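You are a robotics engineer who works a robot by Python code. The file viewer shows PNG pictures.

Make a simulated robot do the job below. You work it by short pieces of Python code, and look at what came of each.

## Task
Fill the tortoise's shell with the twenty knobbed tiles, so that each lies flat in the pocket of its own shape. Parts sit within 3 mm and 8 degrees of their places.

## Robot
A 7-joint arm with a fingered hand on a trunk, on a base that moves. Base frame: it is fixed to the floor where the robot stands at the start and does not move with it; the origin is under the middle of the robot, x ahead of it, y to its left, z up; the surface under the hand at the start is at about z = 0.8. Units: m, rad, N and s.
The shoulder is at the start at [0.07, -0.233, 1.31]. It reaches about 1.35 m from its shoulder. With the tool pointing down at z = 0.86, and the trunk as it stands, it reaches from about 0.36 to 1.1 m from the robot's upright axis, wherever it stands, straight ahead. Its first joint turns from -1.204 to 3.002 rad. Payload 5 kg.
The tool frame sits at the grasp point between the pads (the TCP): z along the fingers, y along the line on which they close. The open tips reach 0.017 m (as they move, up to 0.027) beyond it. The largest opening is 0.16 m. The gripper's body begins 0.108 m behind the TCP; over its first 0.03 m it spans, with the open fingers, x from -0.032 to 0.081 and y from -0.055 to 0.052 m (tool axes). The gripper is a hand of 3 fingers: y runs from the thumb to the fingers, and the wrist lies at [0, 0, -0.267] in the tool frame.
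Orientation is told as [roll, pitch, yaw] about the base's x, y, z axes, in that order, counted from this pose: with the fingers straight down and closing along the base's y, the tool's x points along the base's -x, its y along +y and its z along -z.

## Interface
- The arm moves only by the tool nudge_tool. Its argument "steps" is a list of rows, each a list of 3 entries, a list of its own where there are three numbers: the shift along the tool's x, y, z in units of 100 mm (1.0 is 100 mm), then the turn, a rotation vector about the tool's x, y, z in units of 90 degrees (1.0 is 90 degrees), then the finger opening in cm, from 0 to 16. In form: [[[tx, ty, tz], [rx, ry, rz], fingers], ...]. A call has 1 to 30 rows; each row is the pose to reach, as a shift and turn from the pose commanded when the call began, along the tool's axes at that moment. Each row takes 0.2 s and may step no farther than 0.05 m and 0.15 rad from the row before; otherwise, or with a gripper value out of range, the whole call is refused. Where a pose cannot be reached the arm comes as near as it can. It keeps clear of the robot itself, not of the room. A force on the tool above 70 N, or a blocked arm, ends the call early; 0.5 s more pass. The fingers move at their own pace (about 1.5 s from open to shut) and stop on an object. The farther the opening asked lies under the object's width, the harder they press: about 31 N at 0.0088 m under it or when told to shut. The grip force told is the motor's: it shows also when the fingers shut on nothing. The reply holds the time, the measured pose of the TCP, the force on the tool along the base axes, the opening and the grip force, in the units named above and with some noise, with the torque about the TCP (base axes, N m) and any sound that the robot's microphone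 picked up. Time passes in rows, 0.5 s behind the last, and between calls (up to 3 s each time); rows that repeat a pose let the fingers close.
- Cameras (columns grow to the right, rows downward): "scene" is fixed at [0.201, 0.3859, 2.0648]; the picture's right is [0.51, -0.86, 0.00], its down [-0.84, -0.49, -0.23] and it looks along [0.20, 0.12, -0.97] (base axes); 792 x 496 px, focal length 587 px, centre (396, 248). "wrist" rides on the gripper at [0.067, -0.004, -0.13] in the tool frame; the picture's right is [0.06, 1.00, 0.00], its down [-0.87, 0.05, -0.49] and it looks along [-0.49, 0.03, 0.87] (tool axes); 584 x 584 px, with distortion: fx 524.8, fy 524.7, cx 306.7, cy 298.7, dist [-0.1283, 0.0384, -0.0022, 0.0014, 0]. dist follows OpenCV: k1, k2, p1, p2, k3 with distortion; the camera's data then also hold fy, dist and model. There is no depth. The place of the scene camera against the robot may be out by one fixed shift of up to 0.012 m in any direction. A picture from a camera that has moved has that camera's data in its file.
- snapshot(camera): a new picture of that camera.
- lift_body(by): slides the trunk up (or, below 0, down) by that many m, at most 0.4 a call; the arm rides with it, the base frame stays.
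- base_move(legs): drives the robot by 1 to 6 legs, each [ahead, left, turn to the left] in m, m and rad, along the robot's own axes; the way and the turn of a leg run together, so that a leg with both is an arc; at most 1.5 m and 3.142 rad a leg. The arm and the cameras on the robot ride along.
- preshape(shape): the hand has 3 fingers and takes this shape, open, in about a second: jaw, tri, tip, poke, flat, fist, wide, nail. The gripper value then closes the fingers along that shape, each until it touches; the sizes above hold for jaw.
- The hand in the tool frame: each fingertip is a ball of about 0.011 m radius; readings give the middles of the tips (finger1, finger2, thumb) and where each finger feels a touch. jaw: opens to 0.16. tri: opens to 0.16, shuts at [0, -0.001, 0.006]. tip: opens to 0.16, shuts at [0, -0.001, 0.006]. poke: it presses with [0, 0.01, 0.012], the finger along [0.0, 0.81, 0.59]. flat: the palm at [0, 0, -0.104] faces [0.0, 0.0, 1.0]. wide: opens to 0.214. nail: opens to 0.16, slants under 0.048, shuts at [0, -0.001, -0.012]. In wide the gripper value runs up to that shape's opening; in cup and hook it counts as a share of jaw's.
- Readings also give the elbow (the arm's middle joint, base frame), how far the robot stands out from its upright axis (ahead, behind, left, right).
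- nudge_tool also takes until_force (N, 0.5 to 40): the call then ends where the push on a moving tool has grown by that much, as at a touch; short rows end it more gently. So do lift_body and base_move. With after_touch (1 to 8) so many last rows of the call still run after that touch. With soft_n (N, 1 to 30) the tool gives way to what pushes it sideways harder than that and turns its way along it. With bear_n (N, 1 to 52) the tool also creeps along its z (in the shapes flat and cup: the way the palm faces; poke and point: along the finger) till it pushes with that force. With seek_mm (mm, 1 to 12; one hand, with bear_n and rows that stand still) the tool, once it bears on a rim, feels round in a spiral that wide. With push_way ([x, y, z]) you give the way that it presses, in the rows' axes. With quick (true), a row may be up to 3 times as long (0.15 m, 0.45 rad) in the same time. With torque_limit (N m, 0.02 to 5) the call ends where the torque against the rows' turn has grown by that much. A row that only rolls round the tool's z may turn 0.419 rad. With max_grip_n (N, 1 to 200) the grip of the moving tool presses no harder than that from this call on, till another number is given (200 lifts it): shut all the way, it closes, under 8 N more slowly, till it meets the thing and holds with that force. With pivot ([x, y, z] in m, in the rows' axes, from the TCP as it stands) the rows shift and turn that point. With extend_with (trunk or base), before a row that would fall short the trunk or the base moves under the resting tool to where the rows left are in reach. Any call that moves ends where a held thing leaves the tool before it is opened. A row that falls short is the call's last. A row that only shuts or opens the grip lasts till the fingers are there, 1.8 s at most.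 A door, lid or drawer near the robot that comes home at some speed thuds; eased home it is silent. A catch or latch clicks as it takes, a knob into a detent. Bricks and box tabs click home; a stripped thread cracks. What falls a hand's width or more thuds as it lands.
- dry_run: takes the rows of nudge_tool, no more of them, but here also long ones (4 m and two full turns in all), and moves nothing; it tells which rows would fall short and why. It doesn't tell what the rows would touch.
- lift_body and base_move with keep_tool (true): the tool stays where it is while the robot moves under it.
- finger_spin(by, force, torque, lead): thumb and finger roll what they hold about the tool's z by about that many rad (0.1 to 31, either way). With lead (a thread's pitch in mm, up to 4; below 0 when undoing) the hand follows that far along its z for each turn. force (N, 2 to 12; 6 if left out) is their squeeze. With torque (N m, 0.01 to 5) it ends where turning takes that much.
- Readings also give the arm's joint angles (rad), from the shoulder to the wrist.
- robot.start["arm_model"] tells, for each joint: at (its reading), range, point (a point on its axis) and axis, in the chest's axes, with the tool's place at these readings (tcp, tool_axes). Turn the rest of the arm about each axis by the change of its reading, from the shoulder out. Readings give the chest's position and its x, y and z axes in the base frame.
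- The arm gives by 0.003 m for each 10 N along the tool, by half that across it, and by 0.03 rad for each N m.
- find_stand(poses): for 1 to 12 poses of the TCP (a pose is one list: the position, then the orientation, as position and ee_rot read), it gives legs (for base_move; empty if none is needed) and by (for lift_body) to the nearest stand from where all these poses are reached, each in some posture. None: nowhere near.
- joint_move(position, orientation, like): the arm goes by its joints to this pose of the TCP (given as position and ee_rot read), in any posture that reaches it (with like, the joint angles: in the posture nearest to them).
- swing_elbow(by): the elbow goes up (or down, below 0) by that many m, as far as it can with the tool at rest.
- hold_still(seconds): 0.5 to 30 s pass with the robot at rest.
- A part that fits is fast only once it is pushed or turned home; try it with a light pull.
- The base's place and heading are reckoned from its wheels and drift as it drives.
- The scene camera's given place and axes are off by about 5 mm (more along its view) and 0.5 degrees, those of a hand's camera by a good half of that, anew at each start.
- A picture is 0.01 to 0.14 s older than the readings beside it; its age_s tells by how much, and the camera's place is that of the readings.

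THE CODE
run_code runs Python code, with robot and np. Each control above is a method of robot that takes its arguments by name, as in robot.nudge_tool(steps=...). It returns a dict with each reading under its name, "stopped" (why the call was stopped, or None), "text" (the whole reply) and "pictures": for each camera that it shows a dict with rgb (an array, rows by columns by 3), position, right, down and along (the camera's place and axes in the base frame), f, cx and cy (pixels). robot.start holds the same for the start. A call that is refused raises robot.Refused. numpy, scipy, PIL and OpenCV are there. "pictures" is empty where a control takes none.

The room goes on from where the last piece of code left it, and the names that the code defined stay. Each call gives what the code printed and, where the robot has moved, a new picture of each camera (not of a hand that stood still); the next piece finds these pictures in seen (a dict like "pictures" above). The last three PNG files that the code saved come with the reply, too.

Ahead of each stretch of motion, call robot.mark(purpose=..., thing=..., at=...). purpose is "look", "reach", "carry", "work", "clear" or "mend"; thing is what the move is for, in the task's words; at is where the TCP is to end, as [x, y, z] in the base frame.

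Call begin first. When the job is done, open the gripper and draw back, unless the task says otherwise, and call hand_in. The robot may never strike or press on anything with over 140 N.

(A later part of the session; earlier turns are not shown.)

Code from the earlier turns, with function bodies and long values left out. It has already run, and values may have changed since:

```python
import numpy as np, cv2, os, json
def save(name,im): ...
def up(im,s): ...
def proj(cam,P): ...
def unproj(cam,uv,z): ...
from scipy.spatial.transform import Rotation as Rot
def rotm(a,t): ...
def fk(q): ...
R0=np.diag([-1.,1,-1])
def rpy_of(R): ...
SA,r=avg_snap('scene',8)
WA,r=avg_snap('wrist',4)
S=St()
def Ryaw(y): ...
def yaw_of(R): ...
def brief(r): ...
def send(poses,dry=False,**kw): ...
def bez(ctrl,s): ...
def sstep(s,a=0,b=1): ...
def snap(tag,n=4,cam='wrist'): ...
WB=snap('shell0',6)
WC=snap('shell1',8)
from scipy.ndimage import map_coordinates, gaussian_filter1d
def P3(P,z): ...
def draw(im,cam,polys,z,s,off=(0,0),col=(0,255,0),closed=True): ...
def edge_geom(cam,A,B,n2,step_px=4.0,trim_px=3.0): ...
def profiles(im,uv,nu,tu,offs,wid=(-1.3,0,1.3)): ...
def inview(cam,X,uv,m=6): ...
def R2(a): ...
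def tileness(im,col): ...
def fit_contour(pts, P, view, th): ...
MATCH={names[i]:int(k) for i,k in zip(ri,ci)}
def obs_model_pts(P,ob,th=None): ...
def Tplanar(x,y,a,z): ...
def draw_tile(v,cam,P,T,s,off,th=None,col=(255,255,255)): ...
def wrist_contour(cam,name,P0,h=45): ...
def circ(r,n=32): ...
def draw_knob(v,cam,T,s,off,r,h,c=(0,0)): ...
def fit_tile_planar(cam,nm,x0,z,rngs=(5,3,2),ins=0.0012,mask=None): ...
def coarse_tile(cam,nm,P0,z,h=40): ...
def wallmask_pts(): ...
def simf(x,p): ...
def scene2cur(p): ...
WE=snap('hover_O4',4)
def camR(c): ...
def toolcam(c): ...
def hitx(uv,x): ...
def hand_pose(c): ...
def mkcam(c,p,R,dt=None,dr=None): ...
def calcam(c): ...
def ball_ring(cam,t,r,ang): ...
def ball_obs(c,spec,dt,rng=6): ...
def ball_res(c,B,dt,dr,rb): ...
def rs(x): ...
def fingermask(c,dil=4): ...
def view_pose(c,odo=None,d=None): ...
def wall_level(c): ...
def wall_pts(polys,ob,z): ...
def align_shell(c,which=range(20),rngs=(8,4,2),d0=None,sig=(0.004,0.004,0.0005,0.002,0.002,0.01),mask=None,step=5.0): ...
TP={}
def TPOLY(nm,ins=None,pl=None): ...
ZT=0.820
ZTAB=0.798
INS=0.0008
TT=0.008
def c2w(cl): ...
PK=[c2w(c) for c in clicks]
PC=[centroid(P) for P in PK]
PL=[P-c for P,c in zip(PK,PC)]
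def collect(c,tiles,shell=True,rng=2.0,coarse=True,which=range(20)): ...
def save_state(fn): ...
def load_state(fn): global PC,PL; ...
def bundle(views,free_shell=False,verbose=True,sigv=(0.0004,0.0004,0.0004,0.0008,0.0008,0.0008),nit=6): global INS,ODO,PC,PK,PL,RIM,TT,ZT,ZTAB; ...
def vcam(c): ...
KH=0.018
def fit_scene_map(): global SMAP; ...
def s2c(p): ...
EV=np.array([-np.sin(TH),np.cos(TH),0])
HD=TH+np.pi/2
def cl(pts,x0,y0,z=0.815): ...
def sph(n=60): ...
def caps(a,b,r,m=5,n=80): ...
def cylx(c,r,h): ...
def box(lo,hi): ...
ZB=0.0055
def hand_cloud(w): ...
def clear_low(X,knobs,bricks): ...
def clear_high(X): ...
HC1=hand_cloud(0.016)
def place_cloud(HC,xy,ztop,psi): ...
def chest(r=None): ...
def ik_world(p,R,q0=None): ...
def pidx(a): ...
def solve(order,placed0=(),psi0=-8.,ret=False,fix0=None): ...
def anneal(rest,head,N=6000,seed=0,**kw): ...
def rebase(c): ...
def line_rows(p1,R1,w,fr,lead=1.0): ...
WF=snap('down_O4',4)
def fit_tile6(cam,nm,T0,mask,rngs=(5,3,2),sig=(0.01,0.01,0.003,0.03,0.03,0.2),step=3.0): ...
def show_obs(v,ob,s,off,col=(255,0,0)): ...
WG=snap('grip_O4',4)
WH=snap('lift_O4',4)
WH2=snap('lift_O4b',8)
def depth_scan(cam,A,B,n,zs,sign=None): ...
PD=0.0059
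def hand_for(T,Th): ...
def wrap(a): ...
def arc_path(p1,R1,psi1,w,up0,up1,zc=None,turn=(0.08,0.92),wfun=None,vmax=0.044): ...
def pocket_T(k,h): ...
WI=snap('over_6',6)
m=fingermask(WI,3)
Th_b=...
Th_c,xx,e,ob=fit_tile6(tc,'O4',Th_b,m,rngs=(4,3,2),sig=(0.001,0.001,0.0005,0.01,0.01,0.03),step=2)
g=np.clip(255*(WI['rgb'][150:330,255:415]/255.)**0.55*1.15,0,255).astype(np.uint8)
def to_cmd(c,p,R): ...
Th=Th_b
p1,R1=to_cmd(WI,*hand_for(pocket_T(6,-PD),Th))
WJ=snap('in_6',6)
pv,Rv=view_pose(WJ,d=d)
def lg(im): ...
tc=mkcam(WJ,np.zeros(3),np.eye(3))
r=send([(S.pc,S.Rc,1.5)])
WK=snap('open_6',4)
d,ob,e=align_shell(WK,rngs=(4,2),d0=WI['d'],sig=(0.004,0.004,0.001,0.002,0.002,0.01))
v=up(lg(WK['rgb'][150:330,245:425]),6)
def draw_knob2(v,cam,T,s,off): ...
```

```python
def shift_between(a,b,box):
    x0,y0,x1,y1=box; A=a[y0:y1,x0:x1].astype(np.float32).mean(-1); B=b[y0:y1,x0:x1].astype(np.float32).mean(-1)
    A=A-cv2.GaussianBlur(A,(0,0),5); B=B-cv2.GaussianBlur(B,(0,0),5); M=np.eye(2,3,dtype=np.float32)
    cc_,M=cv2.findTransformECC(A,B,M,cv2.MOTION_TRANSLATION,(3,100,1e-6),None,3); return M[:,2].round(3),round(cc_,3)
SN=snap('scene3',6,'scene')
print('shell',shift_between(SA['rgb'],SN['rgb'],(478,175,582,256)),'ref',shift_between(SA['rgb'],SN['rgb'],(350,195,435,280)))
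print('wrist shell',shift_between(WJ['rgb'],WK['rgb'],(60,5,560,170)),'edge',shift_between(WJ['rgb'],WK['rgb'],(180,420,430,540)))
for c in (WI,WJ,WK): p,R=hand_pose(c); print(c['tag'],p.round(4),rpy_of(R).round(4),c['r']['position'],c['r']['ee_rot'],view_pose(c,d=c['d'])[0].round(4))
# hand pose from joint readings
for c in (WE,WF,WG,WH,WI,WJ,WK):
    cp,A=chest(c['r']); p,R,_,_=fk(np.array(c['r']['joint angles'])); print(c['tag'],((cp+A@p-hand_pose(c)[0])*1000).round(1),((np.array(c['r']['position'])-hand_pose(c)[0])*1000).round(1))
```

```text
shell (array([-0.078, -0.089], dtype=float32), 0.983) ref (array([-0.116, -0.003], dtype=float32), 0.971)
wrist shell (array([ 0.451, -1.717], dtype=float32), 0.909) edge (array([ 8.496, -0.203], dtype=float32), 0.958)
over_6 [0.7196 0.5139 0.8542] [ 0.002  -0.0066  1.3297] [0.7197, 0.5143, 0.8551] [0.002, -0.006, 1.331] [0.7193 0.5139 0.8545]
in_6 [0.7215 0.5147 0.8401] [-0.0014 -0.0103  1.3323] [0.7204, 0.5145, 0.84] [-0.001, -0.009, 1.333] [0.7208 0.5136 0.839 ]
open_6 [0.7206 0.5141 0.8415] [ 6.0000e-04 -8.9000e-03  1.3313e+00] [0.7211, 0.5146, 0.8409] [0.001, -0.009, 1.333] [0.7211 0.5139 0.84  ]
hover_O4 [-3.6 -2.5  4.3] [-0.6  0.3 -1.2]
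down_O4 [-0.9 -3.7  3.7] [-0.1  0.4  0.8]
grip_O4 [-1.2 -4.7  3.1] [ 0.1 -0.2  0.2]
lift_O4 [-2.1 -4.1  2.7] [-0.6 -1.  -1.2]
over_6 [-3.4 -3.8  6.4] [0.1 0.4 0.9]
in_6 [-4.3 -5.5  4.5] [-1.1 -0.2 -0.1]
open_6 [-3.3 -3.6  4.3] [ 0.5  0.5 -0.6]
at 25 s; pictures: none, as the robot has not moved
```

```python
for c in (WC,WE,WF,WI,WJ,WK):
    r_=c['r']; cp,A=chest(r_); p,R,pts,ax=fk(np.array(r_['joint angles'])); b=np.r_[r_['robot x, y, heading'][:2],0]; h=r_['robot x, y, heading'][2]; f=np.array([np.cos(h),np.sin(h),0]); W=pts@A.T+cp
    so=r_['stands out'][0]; print(c['tag'],'out',so,'minus tcp %.3f j7 %.3f j6 %.3f j5 %.3f'%tuple(so-(x-b)@f for x in (np.array(r_['position']),W[6],W[5],W[4])),'j5 axis.f %.2f j6 axis.f %.2f'%((A@ax[4])@f,(A@ax[5])@f),'base v',round(b@EV,3))
def tile_obs(cam,name,P,T,th=None,rng=3.0,mask=None,step=3.0,inner=False):
    th=TT if th is None else th
    R,t0=T; im=cam['rgb'].astype(np.float32); out=[]; ds=0.25; offs=np.arange(-rng-5,rng+5.01,ds); col=name[0]
    thr={'T':0.11,'G':0.12,'O':0.28,'Y':0.24}[col]
    for e in range(len(P)):
        a,b=P[e],P[(e+1)%len(P)]; d=(b-a)/np.linalg.norm(b-a); n=R@np.array([d[1],-d[0],0])
        mid=R@np.r_[(a+b)/2,0]+t0; facing=(cam['position']-mid)@n>0; zl=-th if (facing and not inner) else 0.
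        if inner and facing: continue
        g=edge_geom(cam,R@np.r_[a,zl]+t0,R@np.r_[b,zl]+t0,n,step,2.5)
        if g is None: continue
        t,X,uv,nu,tu=g; ok=inview(cam,X,uv)
        if mask is not None:
            ii=np.clip(np.round(uv).astype(int),0,583); ok&=~mask[ii[:,1],ii[:,0]]
        if not ok.any(): continue
        t,uv,nu,tu=t[ok],uv[ok],nu[ok],tu[ok]
        pr=profiles(im,uv,nu,tu,offs); Gc=np.linalg.norm(gaussian_filter1d(pr,2.5,axis=1,order=1),axis=-1)/ds
        for i in range(len(t)):
            gi=Gc[i]; cs=np.where((gi[1:-1]>gi[:-2])&(gi[1:-1]>=gi[2:])&(np.abs(offs[1:-1])<=rng)&(gi[1:-1]>2.0))[0]+1; best=None
            for j in cs:
                ci,co=pr[i,j-12:j-5].mean(0),pr[i,j+8:j+16].mean(0); ti,to=tileness(ci,col),tileness(co,col)
                ui,uo=ti*(ci.sum()+6),to*(co.sum()+6)
                if ti<thr or ui<8 or uo>0.62*ui or to>0.85*ti: continue
                if col=='O' and (ci[0]-ci[1])<0.13*ci.sum(): continue
                if col=='Y' and (ci[0]-ci[1])>0.13*ci.sum(): continue
                sc=gi[j]*(1-uo/ui)/(1+(offs[j]/rng)**2)
                if best is None or sc>best[0]: best=(sc,j)
            if best:
                j=best[1]; o=offs[j]+ds*0.5*(gi[j-1]-gi[j+1])/(gi[j-1]-2*gi[j]+gi[j+1]-1e-9); out.append((e,zl,t[i],*(uv[i]+nu[i]*o),*nu[i],1.0,0))
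    return np.array(out).reshape(-1,9)
for c in (WH2,WI):
    Tq,xx,e,ob=fit_tile6(mkcam(c,np.zeros(3),np.eye(3)),'O4',Th_b,fingermask(c,3),rngs=(4,3,2),sig=(0.002,0.002,0.001,0.02,0.02,0.05),step=2); print(c['tag'],(xx*1000).round(2),e,np.bincount(ob[:,0].astype(int)))
for c,nm in ((WE,'O4'),(WE,'G2'),(WF,'G2'),(WE,'O3'),(WA,'T2'),(WA,'Y1')):
    Tq,xx,e,ob=fit_tile6(vcam(c),nm,Tplanar(*TP[nm],ZTAB+TT),fingermask(c,3),rngs=(4,3,2),sig=(0.01,0.01,0.003,0.002,0.002,0.1),step=2); print(c['tag'],nm,(xx*1000).round(2),round(e,2),np.bincount(ob[:,0].astype(int)))
```

```text
shell1 out 0.636 minus tcp 0.064 j7 0.071 j6 0.071 j5 0.076 j5 axis.f 0.71 j6 axis.f 0.70 base v 0.058
hover_O4 out 0.665 minus tcp 0.071 j7 0.075 j6 0.076 j5 0.071 j5 axis.f 0.91 j6 axis.f 0.40 base v 0.058
down_O4 out 0.671 minus tcp 0.078 j7 0.084 j6 0.084 j5 0.074 j5 axis.f 0.89 j6 axis.f 0.45 base v 0.058
over_6 out 0.797 minus tcp 0.061 j7 0.068 j6 0.069 j5 0.075 j5 axis.f 0.68 j6 axis.f 0.73 base v 0.058
in_6 out 0.796 minus tcp 0.059 j7 0.068 j6 0.069 j5 0.074 j5 axis.f 0.68 j6 axis.f 0.73 base v 0.058
open_6 out 0.797 minus tcp 0.060 j7 0.068 j6 0.069 j5 0.074 j5 axis.f 0.68 j6 axis.f 0.73 base v 0.058
lift_O4b [ 0.01  0.03 -0.02 -0.96  1.57 -0.75] 0.07055892586567952 [15  0  6  2 39]
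over_6 [  0.05   0.21   0.11   2.02   2.88 -18.11] 0.07582649460194721 [15  0  5  2 39]
hover_O4 O4 [-0.07  0.04 -0.05  0.03 -0.04  0.44] 0.11 [54  2 44 27 31]
hover_O4 G2 [-0.   -0.08 -0.04 -0.04 -0.05  3.28] 0.13 [24 10 16  8 32  7]
down_O4 G2 [-0.02 -0.08  0.1   0.01 -0.15  0.65] 0.11 [24 10 18  8 36  3]
hover_O4 O3 [-0.19 -0.27  0.24  0.11  0.04  0.71] 0.09 [ 8 21  7  6 21  7]
start T2 [-0.19 -0.15  0.38  0.   -0.02  0.98] 0.11 [16  9 21 14 23]
start Y1 [ 0.41  0.13 -0.64 -0.01  0.03  1.11] 0.1 [16 16  3  6 16  6]
at 25 s; pictures: none, as the robot has not moved
```

```python
PLACED={'O4':6}; DEPTH=0.0213; YK=0.003; WOPEN=1.6; HOV=0.036
def grasp_pose(x,psi,tilt=0.0,ztop=None):
    """hand pose for a tile at x; tilt leans the hand toward its camera side"""
    ztop=ZTAB+TT if ztop is None else ztop
    R=Ryaw(HD+psi)@rotm(np.array([0,1.,0]),-tilt)
    return np.r_[x[:2],ztop+DEPTH-ZB+abs(tilt)*0.008]-R@np.array([0,YK,ZB]),R
def goto_tile(nm,psi,tilt=0.0,release=False,dry=False):
    pg,Rg=grasp_pose(TP[nm],psi,tilt); p1=pg+[0,0,HOV]
    ps,psi1=arc_path(p1,Rg,psi,WOPEN,0.032,0.010)
    z0=S.pc[2]
    # straight up until the tips are over the knobs
    if release: ps=[(S.pc,S.Rc,WOPEN)]+ps
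    if dry: return ps
    robot.mark(purpose='reach',thing=cname(nm),at=[float(a) for a in pg])
    r=send(ps); S.psi=psi1; S.goal=(p1,Rg); brief(r); print('   stands out v %.3f'%(r['stands out'][0]+np.r_[r['robot x, y, heading'][:2],0]@EV),'rows',len(ps)); return r
def cname(nm): return {'T':'teal','G':'green','O':'orange','Y':'yellow'}[nm[0]]+' knobbed tile'
def crop_view(c,box=(225,120,425,330),s=3): return up(lg(c['rgb'][box[1]:box[3],box[0]:box[2]]),s),s,box[:2]
def see_tile(nm,search=0.012):
    c=snap('hover_'+nm,4); cam=calcam(c); m=fingermask(c,3); best=None
    for dx,dy in [(0,0)]+[(search*0.5*np.cos(a),search*0.5*np.sin(a)) for a in np.arange(6)*np.pi/3]:
        try: x,e,n=fit_tile_planar(cam,nm,TP[nm]+[dx,dy,0],ZTAB+TT,rngs=(14,8,4,2),ins=INS,mask=m)
        except Exception as ex: continue
        if best is None or n/(1+e)>best[0]: best=(n/(1+e),x,e,n)
    T,xx,e,ob=fit_tile6(cam,nm,Tplanar(*best[1],ZTAB+TT),m,rngs=(3,2),sig=(0.01,0.01,0.003,0.002,0.002,0.1),step=2.5)
    x=np.r_[T[1][:2],np.arctan2(T[0][1,0],T[0][0,0])]
    print(nm,'seen; vs map mm/mrad',((x-TP[nm])*1000).round(1),'dz %.1f'%((T[1][2]-ZTAB-TT)*1000),'fit px %.2f'%e,np.bincount(ob[:,0].astype(int),minlength=len(PL[MATCH[nm]])),'hand-goal',((hand_pose(c)[0]-S.goal[0])*1000).round(1),((rpy_of(hand_pose(c)[1])-rpy_of(S.goal[1]))*1000).round(0))
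    v,s,off=crop_view(c,(205,100,405,310)); draw_tile(v,cam,TPOLY(nm),T,s,off); draw_knob2(v,cam,T,s,off); show_obs(v,ob,s,off); c['T']=T; c['x']=x; c['vis']=v; c['e']=e; c['nob']=len(ob)
    return c
S.pc=S.pc.copy()
ps=goto_tile('T4',np.radians(1),dry=True); print(np.round([p-S.pc for p,R,w in ps],3))
```

```text
[[-0.     0.     0.015]
 [-0.017  0.013  0.033]
 [-0.052  0.039  0.035]
 [-0.087  0.065  0.035]
 [-0.122  0.091  0.035]
 [-0.151  0.113  0.035]
 [-0.17   0.127  0.032]
 [-0.177  0.132  0.025]]
at 25 s; pictures: none, as the robot has not moved
```

```python
def timeparam(P,Rs,Ws,vmax=0.046,wmax=0.142,acc=0.4,vz=0.017):
    d=np.diff(P,axis=0); dp=np.hypot(np.linalg.norm(d[:,:2],axis=1)/vmax,d[:,2]/vz)
    dr=(Rot.from_matrix(Rs[1:])*Rot.from_matrix(Rs[:-1]).inv()).magnitude()/wmax
    c=np.r_[0,np.cumsum(np.maximum(np.maximum(dp,dr),1e-9))]; L=c[-1]
    for n in range(1,200):
        k=np.arange(1,n+1); v=np.minimum(1,np.minimum(0.1+acc*k,acc*(n+1-k)*0.85))
        if v.sum()>=L: break
    v*=L/v.sum(); idx=np.interp(np.cumsum(v),c,np.arange(len(c))); out=[]
    for x in idx:
        i=min(int(x),len(c)-2); f=x-i
        R=(Rot.from_rotvec(f*(Rot.from_matrix(Rs[i+1])*Rot.from_matrix(Rs[i]).inv()).as_rotvec())).as_matrix()@Rs[i]
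        out.append((P[i]*(1-f)+P[i+1]*f,R,Ws[i]*(1-f)+Ws[i+1]*f))
    return out
def arc_path(p1,R1,psi1,w,up0,up1,zc,bow=0.0,turn=(0.0,1.0)):
    p0=S.pc; Z=np.array([0,0,1.]); D=np.linalg.norm((p1-p0)[:2]); h=np.r_[(p1-p0)[:2]/max(D,1e-9),0]
    e0=rpy_of(S.Rc); e1=rpy_of(R1); e0[2]=HD+S.psi+wrap(e0[2]-HD-S.psi); e1[2]=HD+psi1+wrap(e1[2]-HD-psi1)
    a0=p0+Z*up0; b0=p1+Z*up1; a=zc-a0[2]; b=zc-b0[2]; ra=min(0.06,D*0.42); rb=min(0.08,D*0.5); s=np.linspace(0,1,80)
    A=bez([a0,a0+Z*a*0.7,a0+Z*a+h*ra*0.3,a0+Z*a+h*ra],s); B=bez([b0+Z*b-h*rb,b0+Z*b-h*rb*0.25,b0+Z*b*0.8,b0],s)
    M=np.concatenate([A,np.linspace(A[-1],B[0],122)[1:-1],B]); g=np.clip((M-p0)@h/max(D,1e-9),0,1)
    M=M-np.outer(bow*np.sin(np.pi*g),EV)     # bow away from the wall
    d=np.diff(M,axis=0); L=np.r_[0,np.cumsum(np.hypot(np.linalg.norm(d[:,:2],axis=1)/0.046,d[:,2]/0.017))]; f=np.clip((L/L[-1]-turn[0])/(turn[1]-turn[0]),0,1); f=0.65*f+0.35*sstep(f)
    P=np.concatenate([np.linspace(p0,a0,20,endpoint=False),M,np.linspace(b0,p1,21)[1:]]); f=np.r_[np.zeros(20),f,np.ones(20)]
    Rs=Rot.from_euler('xyz',e0+(e1-e0)*f[:,None]).as_matrix()@R0
    return timeparam(P,Rs,np.full(len(P),w)),e1[2]-HD
WRIST=np.concatenate([np.c_[circ(0.05,12),np.full(12,z)] for z in (-0.2,-0.267,-0.30)])
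def path_clear(ps):
    X=np.concatenate([HC1[::7],HC1[-128:],WRIST]); return min(clear_high(X@R.T+p) for p,R,w in ps)
def best_path(p1,R1,psi1,w,up0,up1,zc):
    ends=min(path_clear([(S.pc,S.Rc,w)]),path_clear([(p1,R1,w)]))
    for bow in (0,0.02,0.04,0.06,0.08,0.1):
        ps,psi=arc_path(p1,R1,psi1,w,up0,up1,zc,bow); c=path_clear(ps)
        if c>=min(0.035,ends-0.003): break
    else: raise RuntimeError('no clear path %.3f'%c)
    print('   path rows',len(ps),'bow',bow,'wall clearance %.0f'%(c*1000)); return ps,psi
def goto_tile(nm,psi,tilt=0.0,release=False,dry=False):
    pg,Rg=grasp_pose(TP[nm],psi,tilt); p1=pg+[0,0,HOV]
    ps,psi1=best_path(p1,Rg,psi,WOPEN,0.025,0.003,0.884)
    if dry: return ps
    if release:
        robot.mark(purpose='clear',thing=cname(S.held),at=[float(a) for a in S.pc+[0,0,0.025]]); ps=[(S.pc,S.Rc,WOPEN)]+ps
    robot.mark(purpose='reach',thing=cname(nm),at=[float(a) for a in pg])
    r=send(ps); S.psi=psi1; S.goal=(p1,Rg); brief(r); print('   stands out v %.3f'%(r['stands out'][0]+np.r_[r['robot x, y, heading'][:2],0]@EV)); return r
ps=goto_tile('T4',np.radians(1),dry=True); print(np.round([p-S.pc for p,R,w in ps],3))
r=goto_tile('T4',np.radians(1)); c=see_tile('T4'); HV=c; save('a.png',c['vis'])
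```

```text
path rows 10 bow 0 wall clearance 41
[[ 0.     0.     0.008]
 [-0.     0.     0.022]
 [-0.006  0.004  0.038]
 [-0.034  0.025  0.046]
 [-0.068  0.051  0.046]
 [-0.102  0.076  0.046]
 [-0.136  0.102  0.046]
 [-0.168  0.126  0.041]
 [-0.177  0.132  0.031]
 [-0.177  0.132  0.025]]
   path rows 10 bow 0 wall clearance 41
t 27.3 pos [0.544  0.646  0.8635] (u 0.1954 v 0.8216) rot [0.0, -0.004, 1.122] F [0.4, -0.5, 0.2] w 0.0155 gf 0.1 stop None
   q [1.772, 0.677, -2.063, 1.772, -1.185, 0.073, 1.031] elbow u,v,z [0.5  0.57 1.38] chest z 1.3114 cmd-meas mm [-0.2  0.5 -0.1]
   stands out v 0.888
T4 seen; vs map mm/mrad [1.1 0.4 1.6] dz 0.6 fit px 0.11 [19 19 19 10 22 27] hand-goal [0.8 0.5 0.3] [-2. -1.  0.]
at 27 s; pictures: scene, wrist, a.png
```

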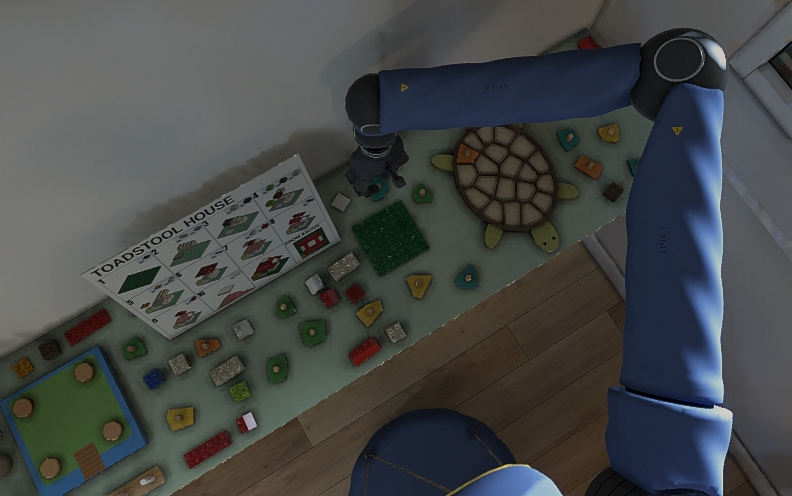

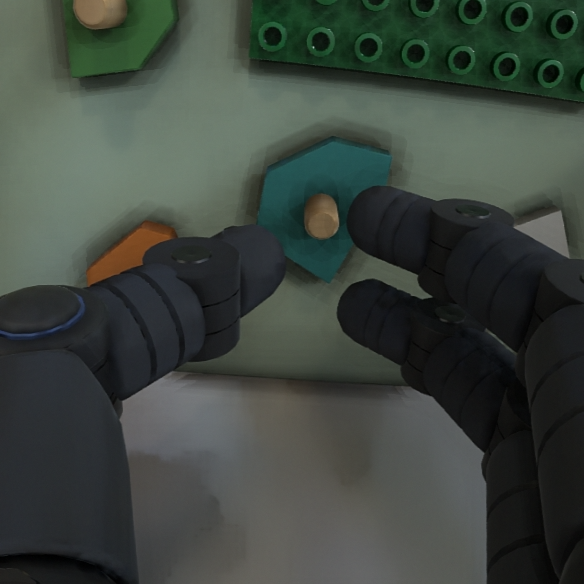

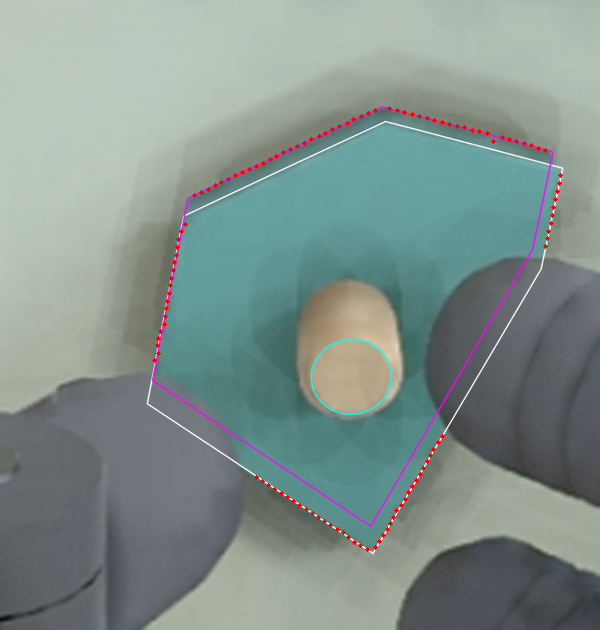

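```python
GRIP=3
def in_hand(c,nm,Th0,sig,rngs=(6,4,2)):
    tc=mkcam(c,np.zeros(3),np.eye(3)); m=fingermask(c,3)
    Th,xx,e,ob=fit_tile6(tc,nm,Th0,m,rngs=rngs,sig=sig,step=2); n=np.bincount(ob[:,0].astype(int),minlength=len(PL[MATCH[nm]]))
    print('   in hand mm',(Th[1]*1000).round(1),'change',(xx[:3]*1000).round(1),'deg',np.degrees(xx[3:]).round(1),'fit %.2f'%e,n)
    v,s,off=crop_view(c,(225,130,425,340)); draw_tile(v,tc,TPOLY(nm),Th,s,off); draw_knob2(v,tc,Th,s,off); show_obs(v,ob,s,off); c['vis']=v; c['Th']=Th; c['e']=e; c['n']=n
    return Th
def grab(nm,c,tilt=0.0):
    rebase(c); T=c['T']; ztop=0.6*T[1][2]+0.4*(ZTAB+TT)
    pg,Rg=grasp_pose(c['x'],wrap(yaw_of(S.Rc)-HD),tilt,ztop)
    robot.mark(purpose='reach',thing=cname(nm),at=[float(a) for a in pg])
    ps=line_rows(pg,Rg,WOPEN,[0.18,0.5,0.78,0.94,1.0],2.5); r=send(ps+[(pg,Rg,0.0)],max_grip_n=GRIP); brief(r); print('  ',r['fingertips'],r.get('touch'),r.get('mean force'))
    g=snap('grip_'+nm,4); S.held=nm; Tt=Tplanar(*c['x'],T[1][2])
    Th0=(Rg.T@Tt[0],Rg.T@(Tt[1]-pg)); S.Th=in_hand(g,nm,Th0,(0.003,0.003,0.001,0.01,0.01,0.1),(8,5,3,2)); return g
G=grab('T4',HV); save('a.png',G['vis'])
```

```text
t 29.7 pos [0.544  0.6447 0.8285] (u 0.1960 v 0.8205) rot [0.0, -0.004, 1.122] F [-0.7, 0.1, 0.8] w 0.0005 gf 3.1 stop None
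   q [1.733, 0.668, -2.082, 1.752, -1.147, 0.044, 1.023] elbow u,v,z [0.5  0.57 1.37] chest z 1.3111 cmd-meas mm [ 0.9  2.1 -0.8]
   [[0.0151, 0.0085, 0.0053], [-0.0156, 0.0089, 0.0058], [0.0001, -0.0113, 0.0041]] [[0.006, 0.0072, 0.0057], [-0.006, 0.0081, 0.0061], [-0.0002, -0.0014, 0.0055]] None
   in hand mm [-0.8  5.2 20.8] change [-0.8  2.2 -0.2] deg [-0.   0.1 -1. ] fit 0.17 [ 8  1  7  2 33 40]
at 30 s; pictures: scene, wrist, a.png
```

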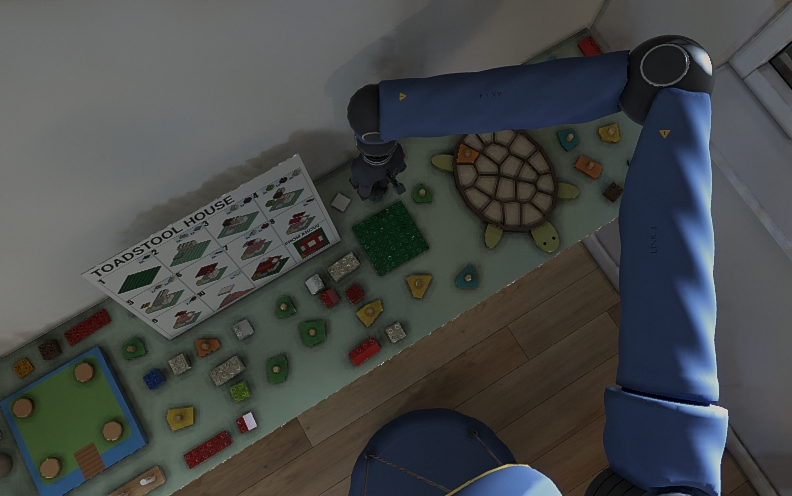

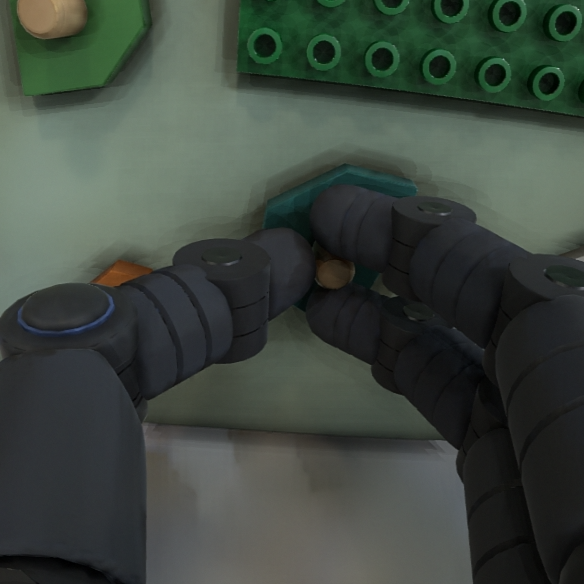

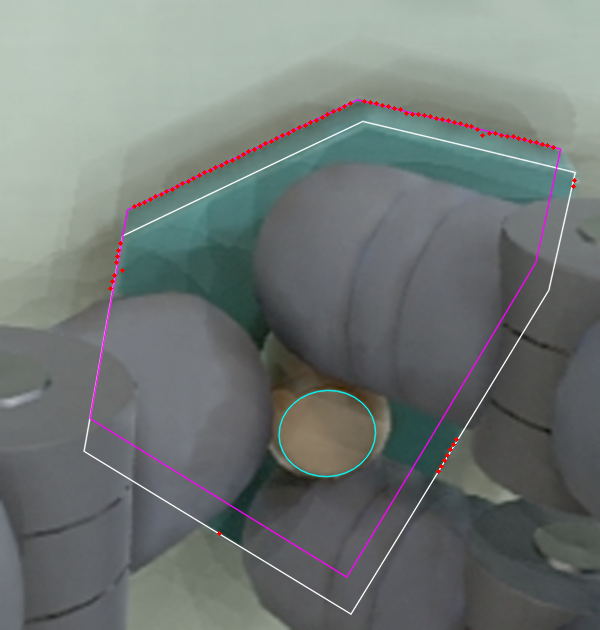

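```python
HPL=0.005
def level_Th(Th,keep=0.7): return Th
def open_pockets(k): return [j for j in range(20) if j!=k]
def carry(nm,psi):
    k=MATCH[nm]; p1,R1=hand_for(pocket_T(k,HPL),S.Th)
    ps,psi1=best_path(p1,R1,psi,0.0,0.026,0.017,p1[2]-HPL+0.036)
    robot.mark(purpose='carry',thing=cname(nm),at=[float(a) for a in p1-[0,0,HPL+PD]])
    r=send(ps); S.psi=psi1; S.goal=(p1,R1); brief(r); print('  ',r['fingertips'],r.get('touch'),'psi %.0f'%np.degrees(psi1)); return r
def tilemask(c,dil=3):
    im=cv2.GaussianBlur(c['rgb'],(0,0),1.0); m=(tileness(im,'T')>0.11)|(tileness(im,'G')>0.13)|(tileness(im,'O')>0.27)|(tileness(im,'Y')>0.27); m&=im.max(-1)>22
    m=cv2.morphologyEx(m.astype(np.uint8),cv2.MORPH_OPEN,np.ones((5,5),np.uint8))
    return cv2.dilate(m,cv2.getStructuringElement(cv2.MORPH_ELLIPSE,(2*dil+1,2*dil+1)))>0
SIGV=(0.003,0.003,0.001,0.0015,0.0015,0.006)
def see_shell(tag,rngs=(8,4,2),d0=None):
    c=snap(tag,5); c['wl']=wall_level(c); empty=[j for j in range(20) if j not in PLACED.values()]
    m=fingermask(c)|tilemask(c); d,ob,e=align_shell(c,which=empty,rngs=rngs,d0=d0,sig=SIGV,mask=m); c['d']=d; c['wob']=ob; c['tob']={}; c['es']=e; c['empty']=empty
    print('   shell fit',(d*1000).round(1),'n',len(ob),'px %.2f'%e,'wl',c['wl']); return c
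def rel(c,k,Th):
    pv,Rv=view_pose(c,d=c['d']); return (pv+Rv@Th[1]-pocket_T(k,-PD)[1])*1000,np.degrees(Rot.from_matrix(Rv@Th[0]).as_rotvec())
def over(nm):
    k=MATCH[nm]; c=see_shell('over_%d'%k); S.Th=in_hand(c,nm,S.Th,(0.002,0.002,0.0007,0.015,0.015,0.06)); a,b=rel(c,k,S.Th); print('   tile vs pocket mm',a.round(1),'deg',b.round(1))
    draw(c['vis'],vcam(c),PK,ZT,3,(225,130)); v=lg(c['rgb']); draw(v,vcam(c),PK,ZT,1)
    for o in c['wob']: cv2.circle(v,tuple(np.round(o[3:5]).astype(int)),1,(255,0,0),-1)
    c['vis2']=v; return c
def side(*ims):
    H=max(i.shape[0] for i in ims); return np.hstack([np.pad(i,((0,H-i.shape[0]),(0,0),(0,0))) for i in ims])
carry('T4',0.0); OV=over('T4'); save('a.png',side(OV['vis'],OV['vis2']))
```

```text
path rows 11 bow 0 wall clearance 40
t 32.4 pos [0.6735 0.4872 0.8511] (u 0.3825 v 0.7380) rot [0.0, -0.004, 1.096] F [0.1, 0.1, -0.4] w 0.0003 gf 2.8 stop None
   q [1.831, 1.016, -2.154, 1.885, -1.183, 0.01, 0.82] elbow u,v,z [0.63 0.43 1.38] chest z 1.3127 cmd-meas mm [1.5 2.3 0.1]
   [[0.0158, 0.006, 0.0058], [-0.0149, 0.0064, 0.0061], [0.0007, -0.0096, 0.0046]] [[0.0066, 0.0048, 0.0039], [-0.006, 0.0071, 0.0047], [0.0004, 0.001, 0.0056]] psi -1
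   shell fit [-0.1  0.1 -0.1 -0.1  0.2 -0.9] n 362 px 0.14 wl 43.5
   in hand mm [-0.4  7.2 20.6] change [ 0.4  2.  -0.2] deg [0.1 0.1 0.1] fit 0.05 [12  0  0  4 33 41]
   tile vs pocket mm [-2.7 -1.2 10.7] deg [ 0.2 -0.1  0.2]
at 32 s; pictures: scene, wrist, a.png
```

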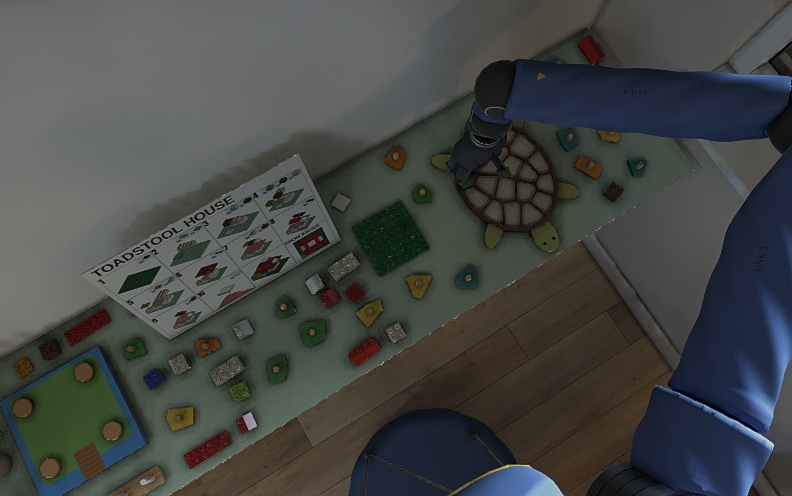

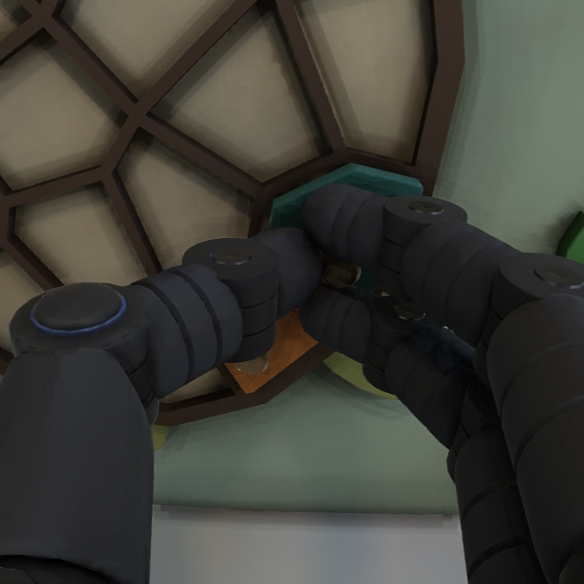

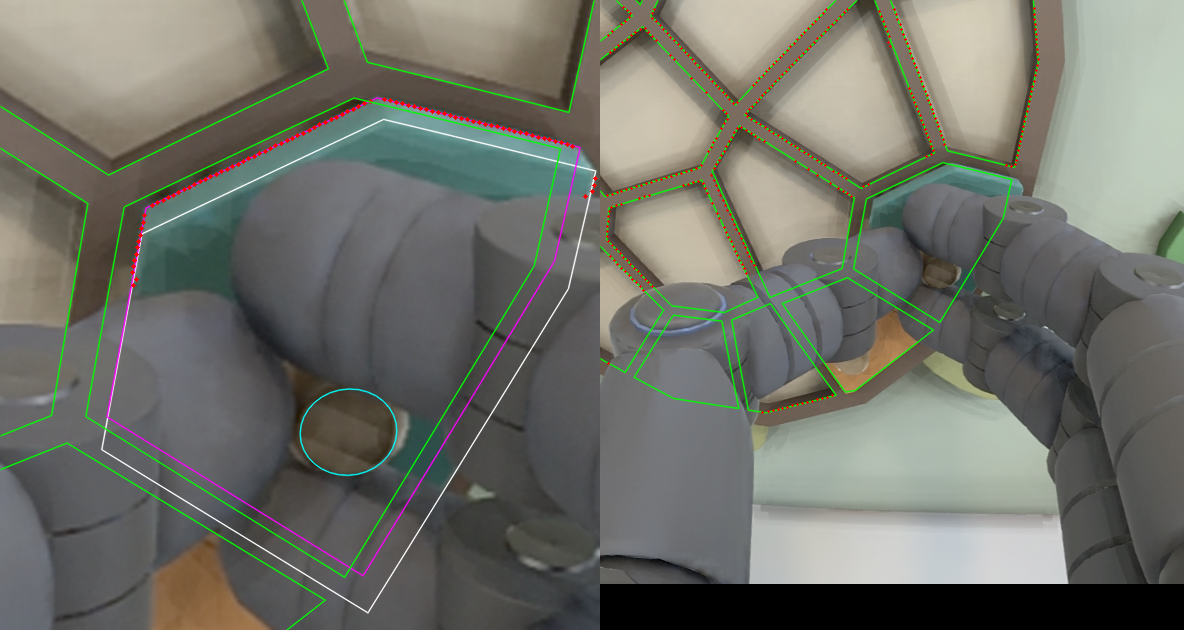

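```python
NAIL=0.0192
def insert(nm,c):
    k=MATCH[nm]; rebase(c); p1,R1=hand_for(pocket_T(k,-PD),S.Th); extra=np.clip(S.Th[1][2]-NAIL,0.0005,0.0025); p1=p1-[0,0,extra]
    p1,R1=to_cmd(c,p1,R1); D=S.pc[2]-p1[2]; lat=np.linalg.norm((p1-S.pc)[:2]); ang=Rot.from_matrix(R1@S.Rc.T).magnitude()
    zz=[0.0012,0.003] if max(lat,ang*0.03)>0.0012 else [0.002]
    zz=np.r_[zz,np.linspace(zz[-1],D,5)[1:]+np.array([0.0003,0.0007,0.0006,0])]; n0=len(zz)-4; rv=Rot.from_matrix(R1@S.Rc.T).as_rotvec(); ps=[]
    for i,z in enumerate(zz):
        g=1 if i>=n0-1 else 0.75; ps.append((np.r_[S.pc[:2]+(p1-S.pc)[:2]*g,S.pc[2]-z],Rot.from_rotvec(rv*g).as_matrix()@S.Rc,0.0))
    r=send(ps,until_force=5); brief(r); print('  ',r['fingertips'],r.get('touch'))
    c2=see_shell('in_%d'%k,(4,2),c['d']); a,b=rel(c2,k,S.Th); print('   tile vs pocket mm',a.round(1),'deg',b.round(1),'pressed extra %.1f'%(extra*1000)); c2['rel']=a
    v,s,off=crop_view(c2,(225,130,425,340)); draw(v,vcam(c2),[PK[k]],ZT,s,off); draw(v,vcam(c2),[TPOLY(nm)+PC[k]],ZT-PD+TT,s,off,(255,255,255)); draw_knob2(v,vcam(c2),pocket_T(k,-PD),s,off); c2['vis']=v
    return c2
IN=insert('T4',OV); save('a.png',side(IN['vis'],crop_view(IN,(225,130,425,340))[0]))
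```

```text
t 34.4 pos [0.677  0.4888 0.8423] (u 0.3849 v 0.7410) rot [-0.003, -0.003, 1.091] F [-0.8, -1.2, -0.6] w 0.0003 gf 2.9 stop stopped in row 6: the force on the tool changed by as much as was asked; the commanded pose now lies on the row's line, as far along as the tool got
   q [1.813, 1.009, -2.154, 1.868, -1.176, 0.007, 0.815] elbow u,v,z [0.63 0.43 1.37] chest z 1.3127 cmd-meas mm [0. 0. 0.]
   [[0.0158, 0.006, 0.0058], [-0.0149, 0.0064, 0.0061], [0.0007, -0.0096, 0.0046]] [[0.0067, 0.0073, 0.0036], [-0.0057, 0.0064, 0.0045], [0.0005, -0.0009, 0.0071]]
   shell fit [ 0.9 -1.3 -0.   0.6 -1.3  1.6] n 403 px 0.11 wl 43.5
   tile vs pocket mm [1.  0.4 0.8] deg [-0.1 -0.2 -0.1] pressed extra 1.4
at 34 s; pictures: scene, wrist, a.png
```

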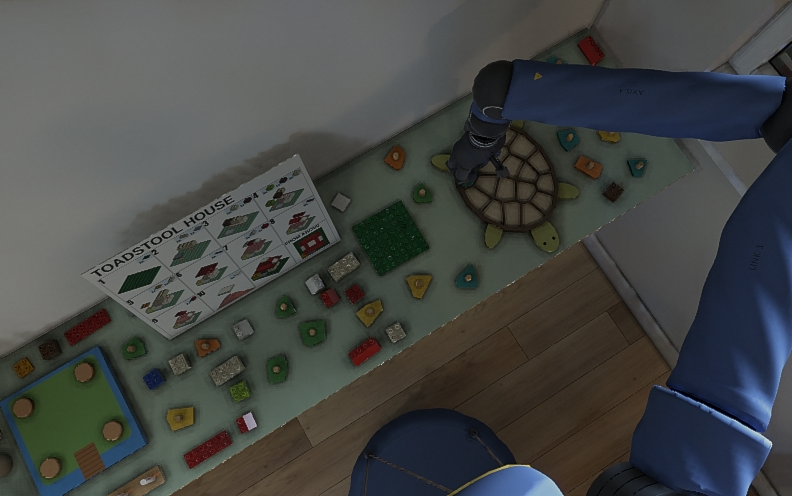

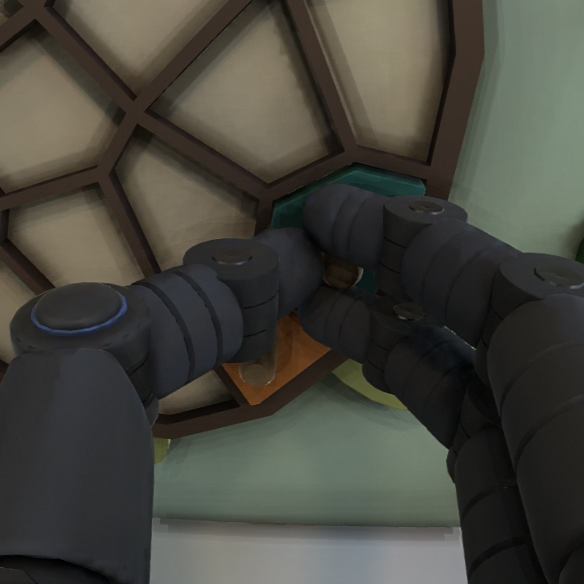

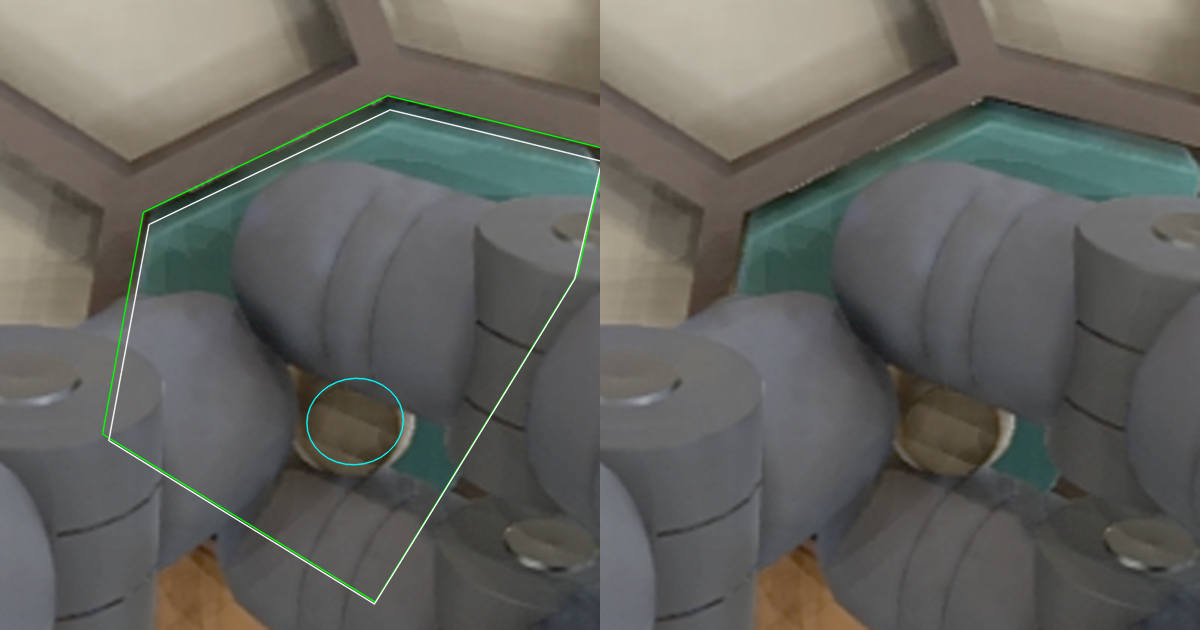

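```python
robot.mark(purpose='clear',thing=cname('T4'),at=[float(a) for a in S.pc+[0,0,0.025]])
pp=S.pc-[0,0,0.0018]
r=send([(pp,S.Rc,0.0),(pp,S.Rc,WOPEN)]); brief(r); print(r['fingertips'],r.get('touch'),r.get('mean force'))
c2=see_shell('open_5',(4,2),IN['d']); PLACED['T4']=5
def seat_view(c,nm,s=3,half=95):
    k=MATCH[nm]; cam=vcam(c); u,v_=np.round(proj(cam,pocket_T(k,-PD)[1])).astype(int); x0=int(np.clip(u-half,0,584-2*half)); y0=int(np.clip(v_-half,0,584-2*half))
    v,s,off=crop_view(c,(x0,y0,x0+2*half,y0+2*half),s); raw=v.copy(); draw(v,cam,[PK[k]],ZT,s,off); draw(v,cam,[TPOLY(nm)+PC[k]],ZT-PD+TT,s,off,(255,255,255)); draw_knob2(v,cam,pocket_T(k,-PD),s,off); return v,raw
save('a.png',side(*seat_view(c2,'T4'))); print(rel(c2,5,S.Th))
```

```text
t 35.8 pos [0.6777 0.4907 0.8413] (u 0.3846 v 0.7430) rot [-0.001, -0.003, 1.091] F [0.5, -1.1, 3.1] w 0.0195 gf 0.1 stop None
   q [1.812, 1.007, -2.152, 1.864, -1.175, 0.007, 0.815] elbow u,v,z [0.63 0.44 1.37] chest z 1.3127 cmd-meas mm [-0.7 -1.9 -0.8]
[[0.0149, 0.0206, 0.0064], [-0.0154, 0.0198, 0.0057], [-0.0005, -0.0204, 0.0043]] [[0.0163, 0.0194, 0.0177], [-0.0137, 0.0184, 0.0177], None] None
   shell fit [ 0.3 -0.4 -0.7  0.2  1.8 -0.4] n 398 px 0.11 wl 41.5
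(array([0.86479526, 1.35015768, 0.01861346]), array([-0.0580712 , -0.13759082, -0.13598309]))
at 36 s; pictures: scene, wrist, a.png
```

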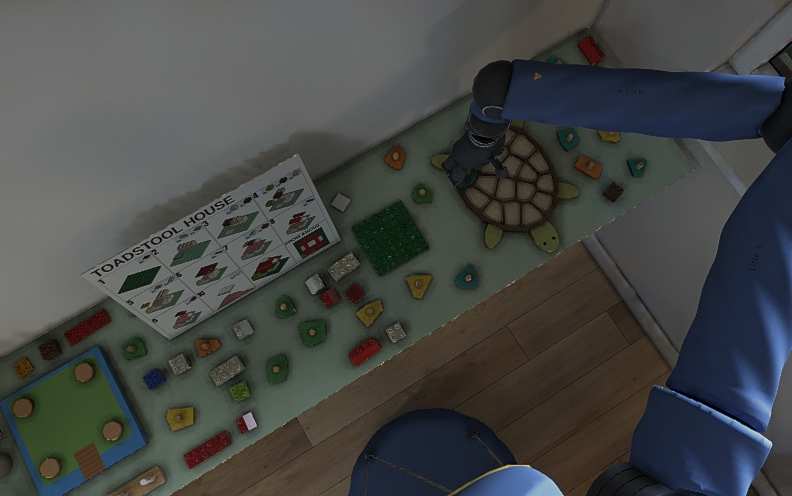

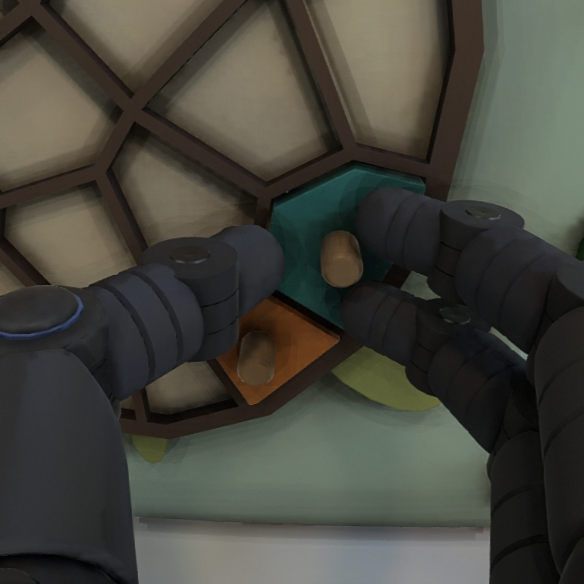

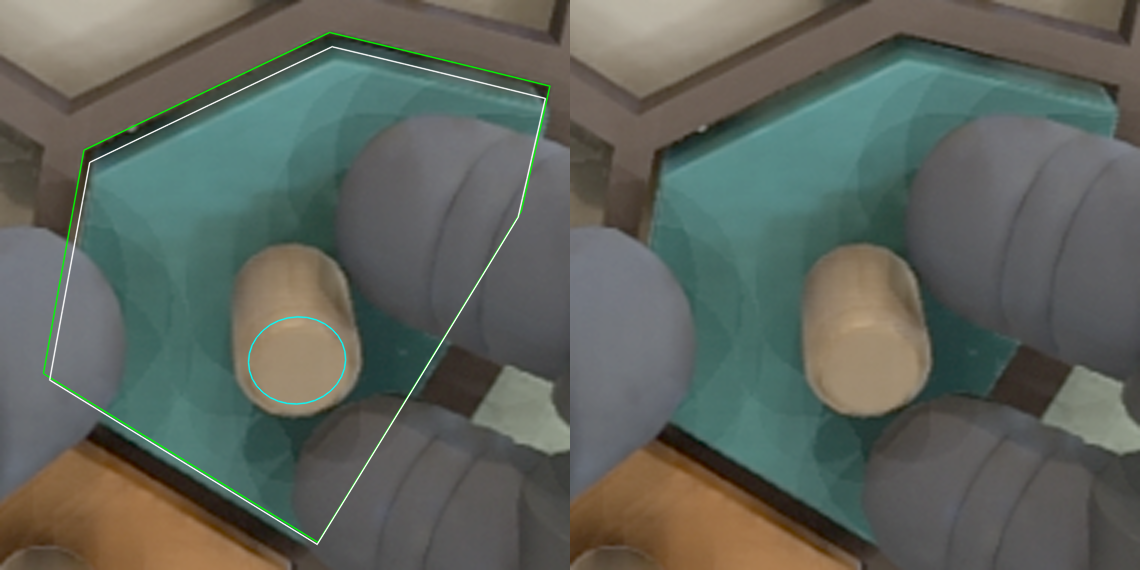

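```python
v=up(lg(WA['rgb'][440:584,430:584]),5); v2=up(lg(SA['rgb'][0:72,550:627]),10); save('a.png',side(v,v2))
v=up(lg(HV['rgb'][340:440,170:430]),4); save('b.png',v)
cam=calcam(HV)
col=HV['rgb'][360:420,280:320].mean(1); print([(360+i,col[i].round().tolist()) for i in range(8,34,1)])
for y in (378,381,384,388): print(y,unproj(cam,np.array([300.,y]),ZTAB)@EV)
# wrist outline in the present scene picture
SN=snap('scene4',4,'scene'); save('c.png',up(lg(SN['rgb'][40:190,430:620]),6))
r_=S.r; cp,A=chest(r_); p,R,pts,ax=fk(np.array(r_['joint angles'])); W=pts@A.T+cp; print(W[4:],W[4:]@EV,r_['stands out'][0]+np.r_[r_['robot x, y, heading'][:2],0]@EV)
```

```text
[(368, [67.0, 73.0, 62.0]), (369, [65.0, 71.0, 61.0]), (370, [64.0, 70.0, 60.0]), (371, [62.0, 68.0, 58.0]), (372, [60.0, 66.0, 56.0]), (373, [57.0, 62.0, 53.0]), (374, [54.0, 59.0, 50.0]), (375, [52.0, 57.0, 48.0]), (376, [48.0, 53.0, 45.0]), (377, [47.0, 51.0, 44.0]), (378, [41.0, 45.0, 37.0]), (379, [41.0, 42.0, 35.0]), (380, [43.0, 42.0, 36.0]), (381, [46.0, 44.0, 38.0]), (382, [49.0, 46.0, 39.0]), (383, [51.0, 47.0, 40.0]), (384, [52.0, 48.0, 41.0]), (385, [55.0, 50.0, 44.0]), (386, [57.0, 53.0, 46.0]), (387, [59.0, 55.0, 48.0]), (388, [61.0, 57.0, 49.0]), (389, [63.0, 58.0, 51.0]), (390, [65.0, 60.0, 52.0]), (391, [67.0, 62.0, 54.0]), (392, [69.0, 65.0, 57.0]), (393, [72.0, 68.0, 60.0])]
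378 0.9117849138513687
381 0.9136141742628084
384 0.9154580864786473
388 0.9179398144417977
[[0.67302343 0.48481563 1.20760332]
 [0.6741785  0.48561382 1.11340601]
 [0.67461288 0.48597363 1.05840448]] [0.73568259 0.73691494 0.73743166] 0.8175018559726329
at 36 s; pictures: a.png, b.png, c.png
```

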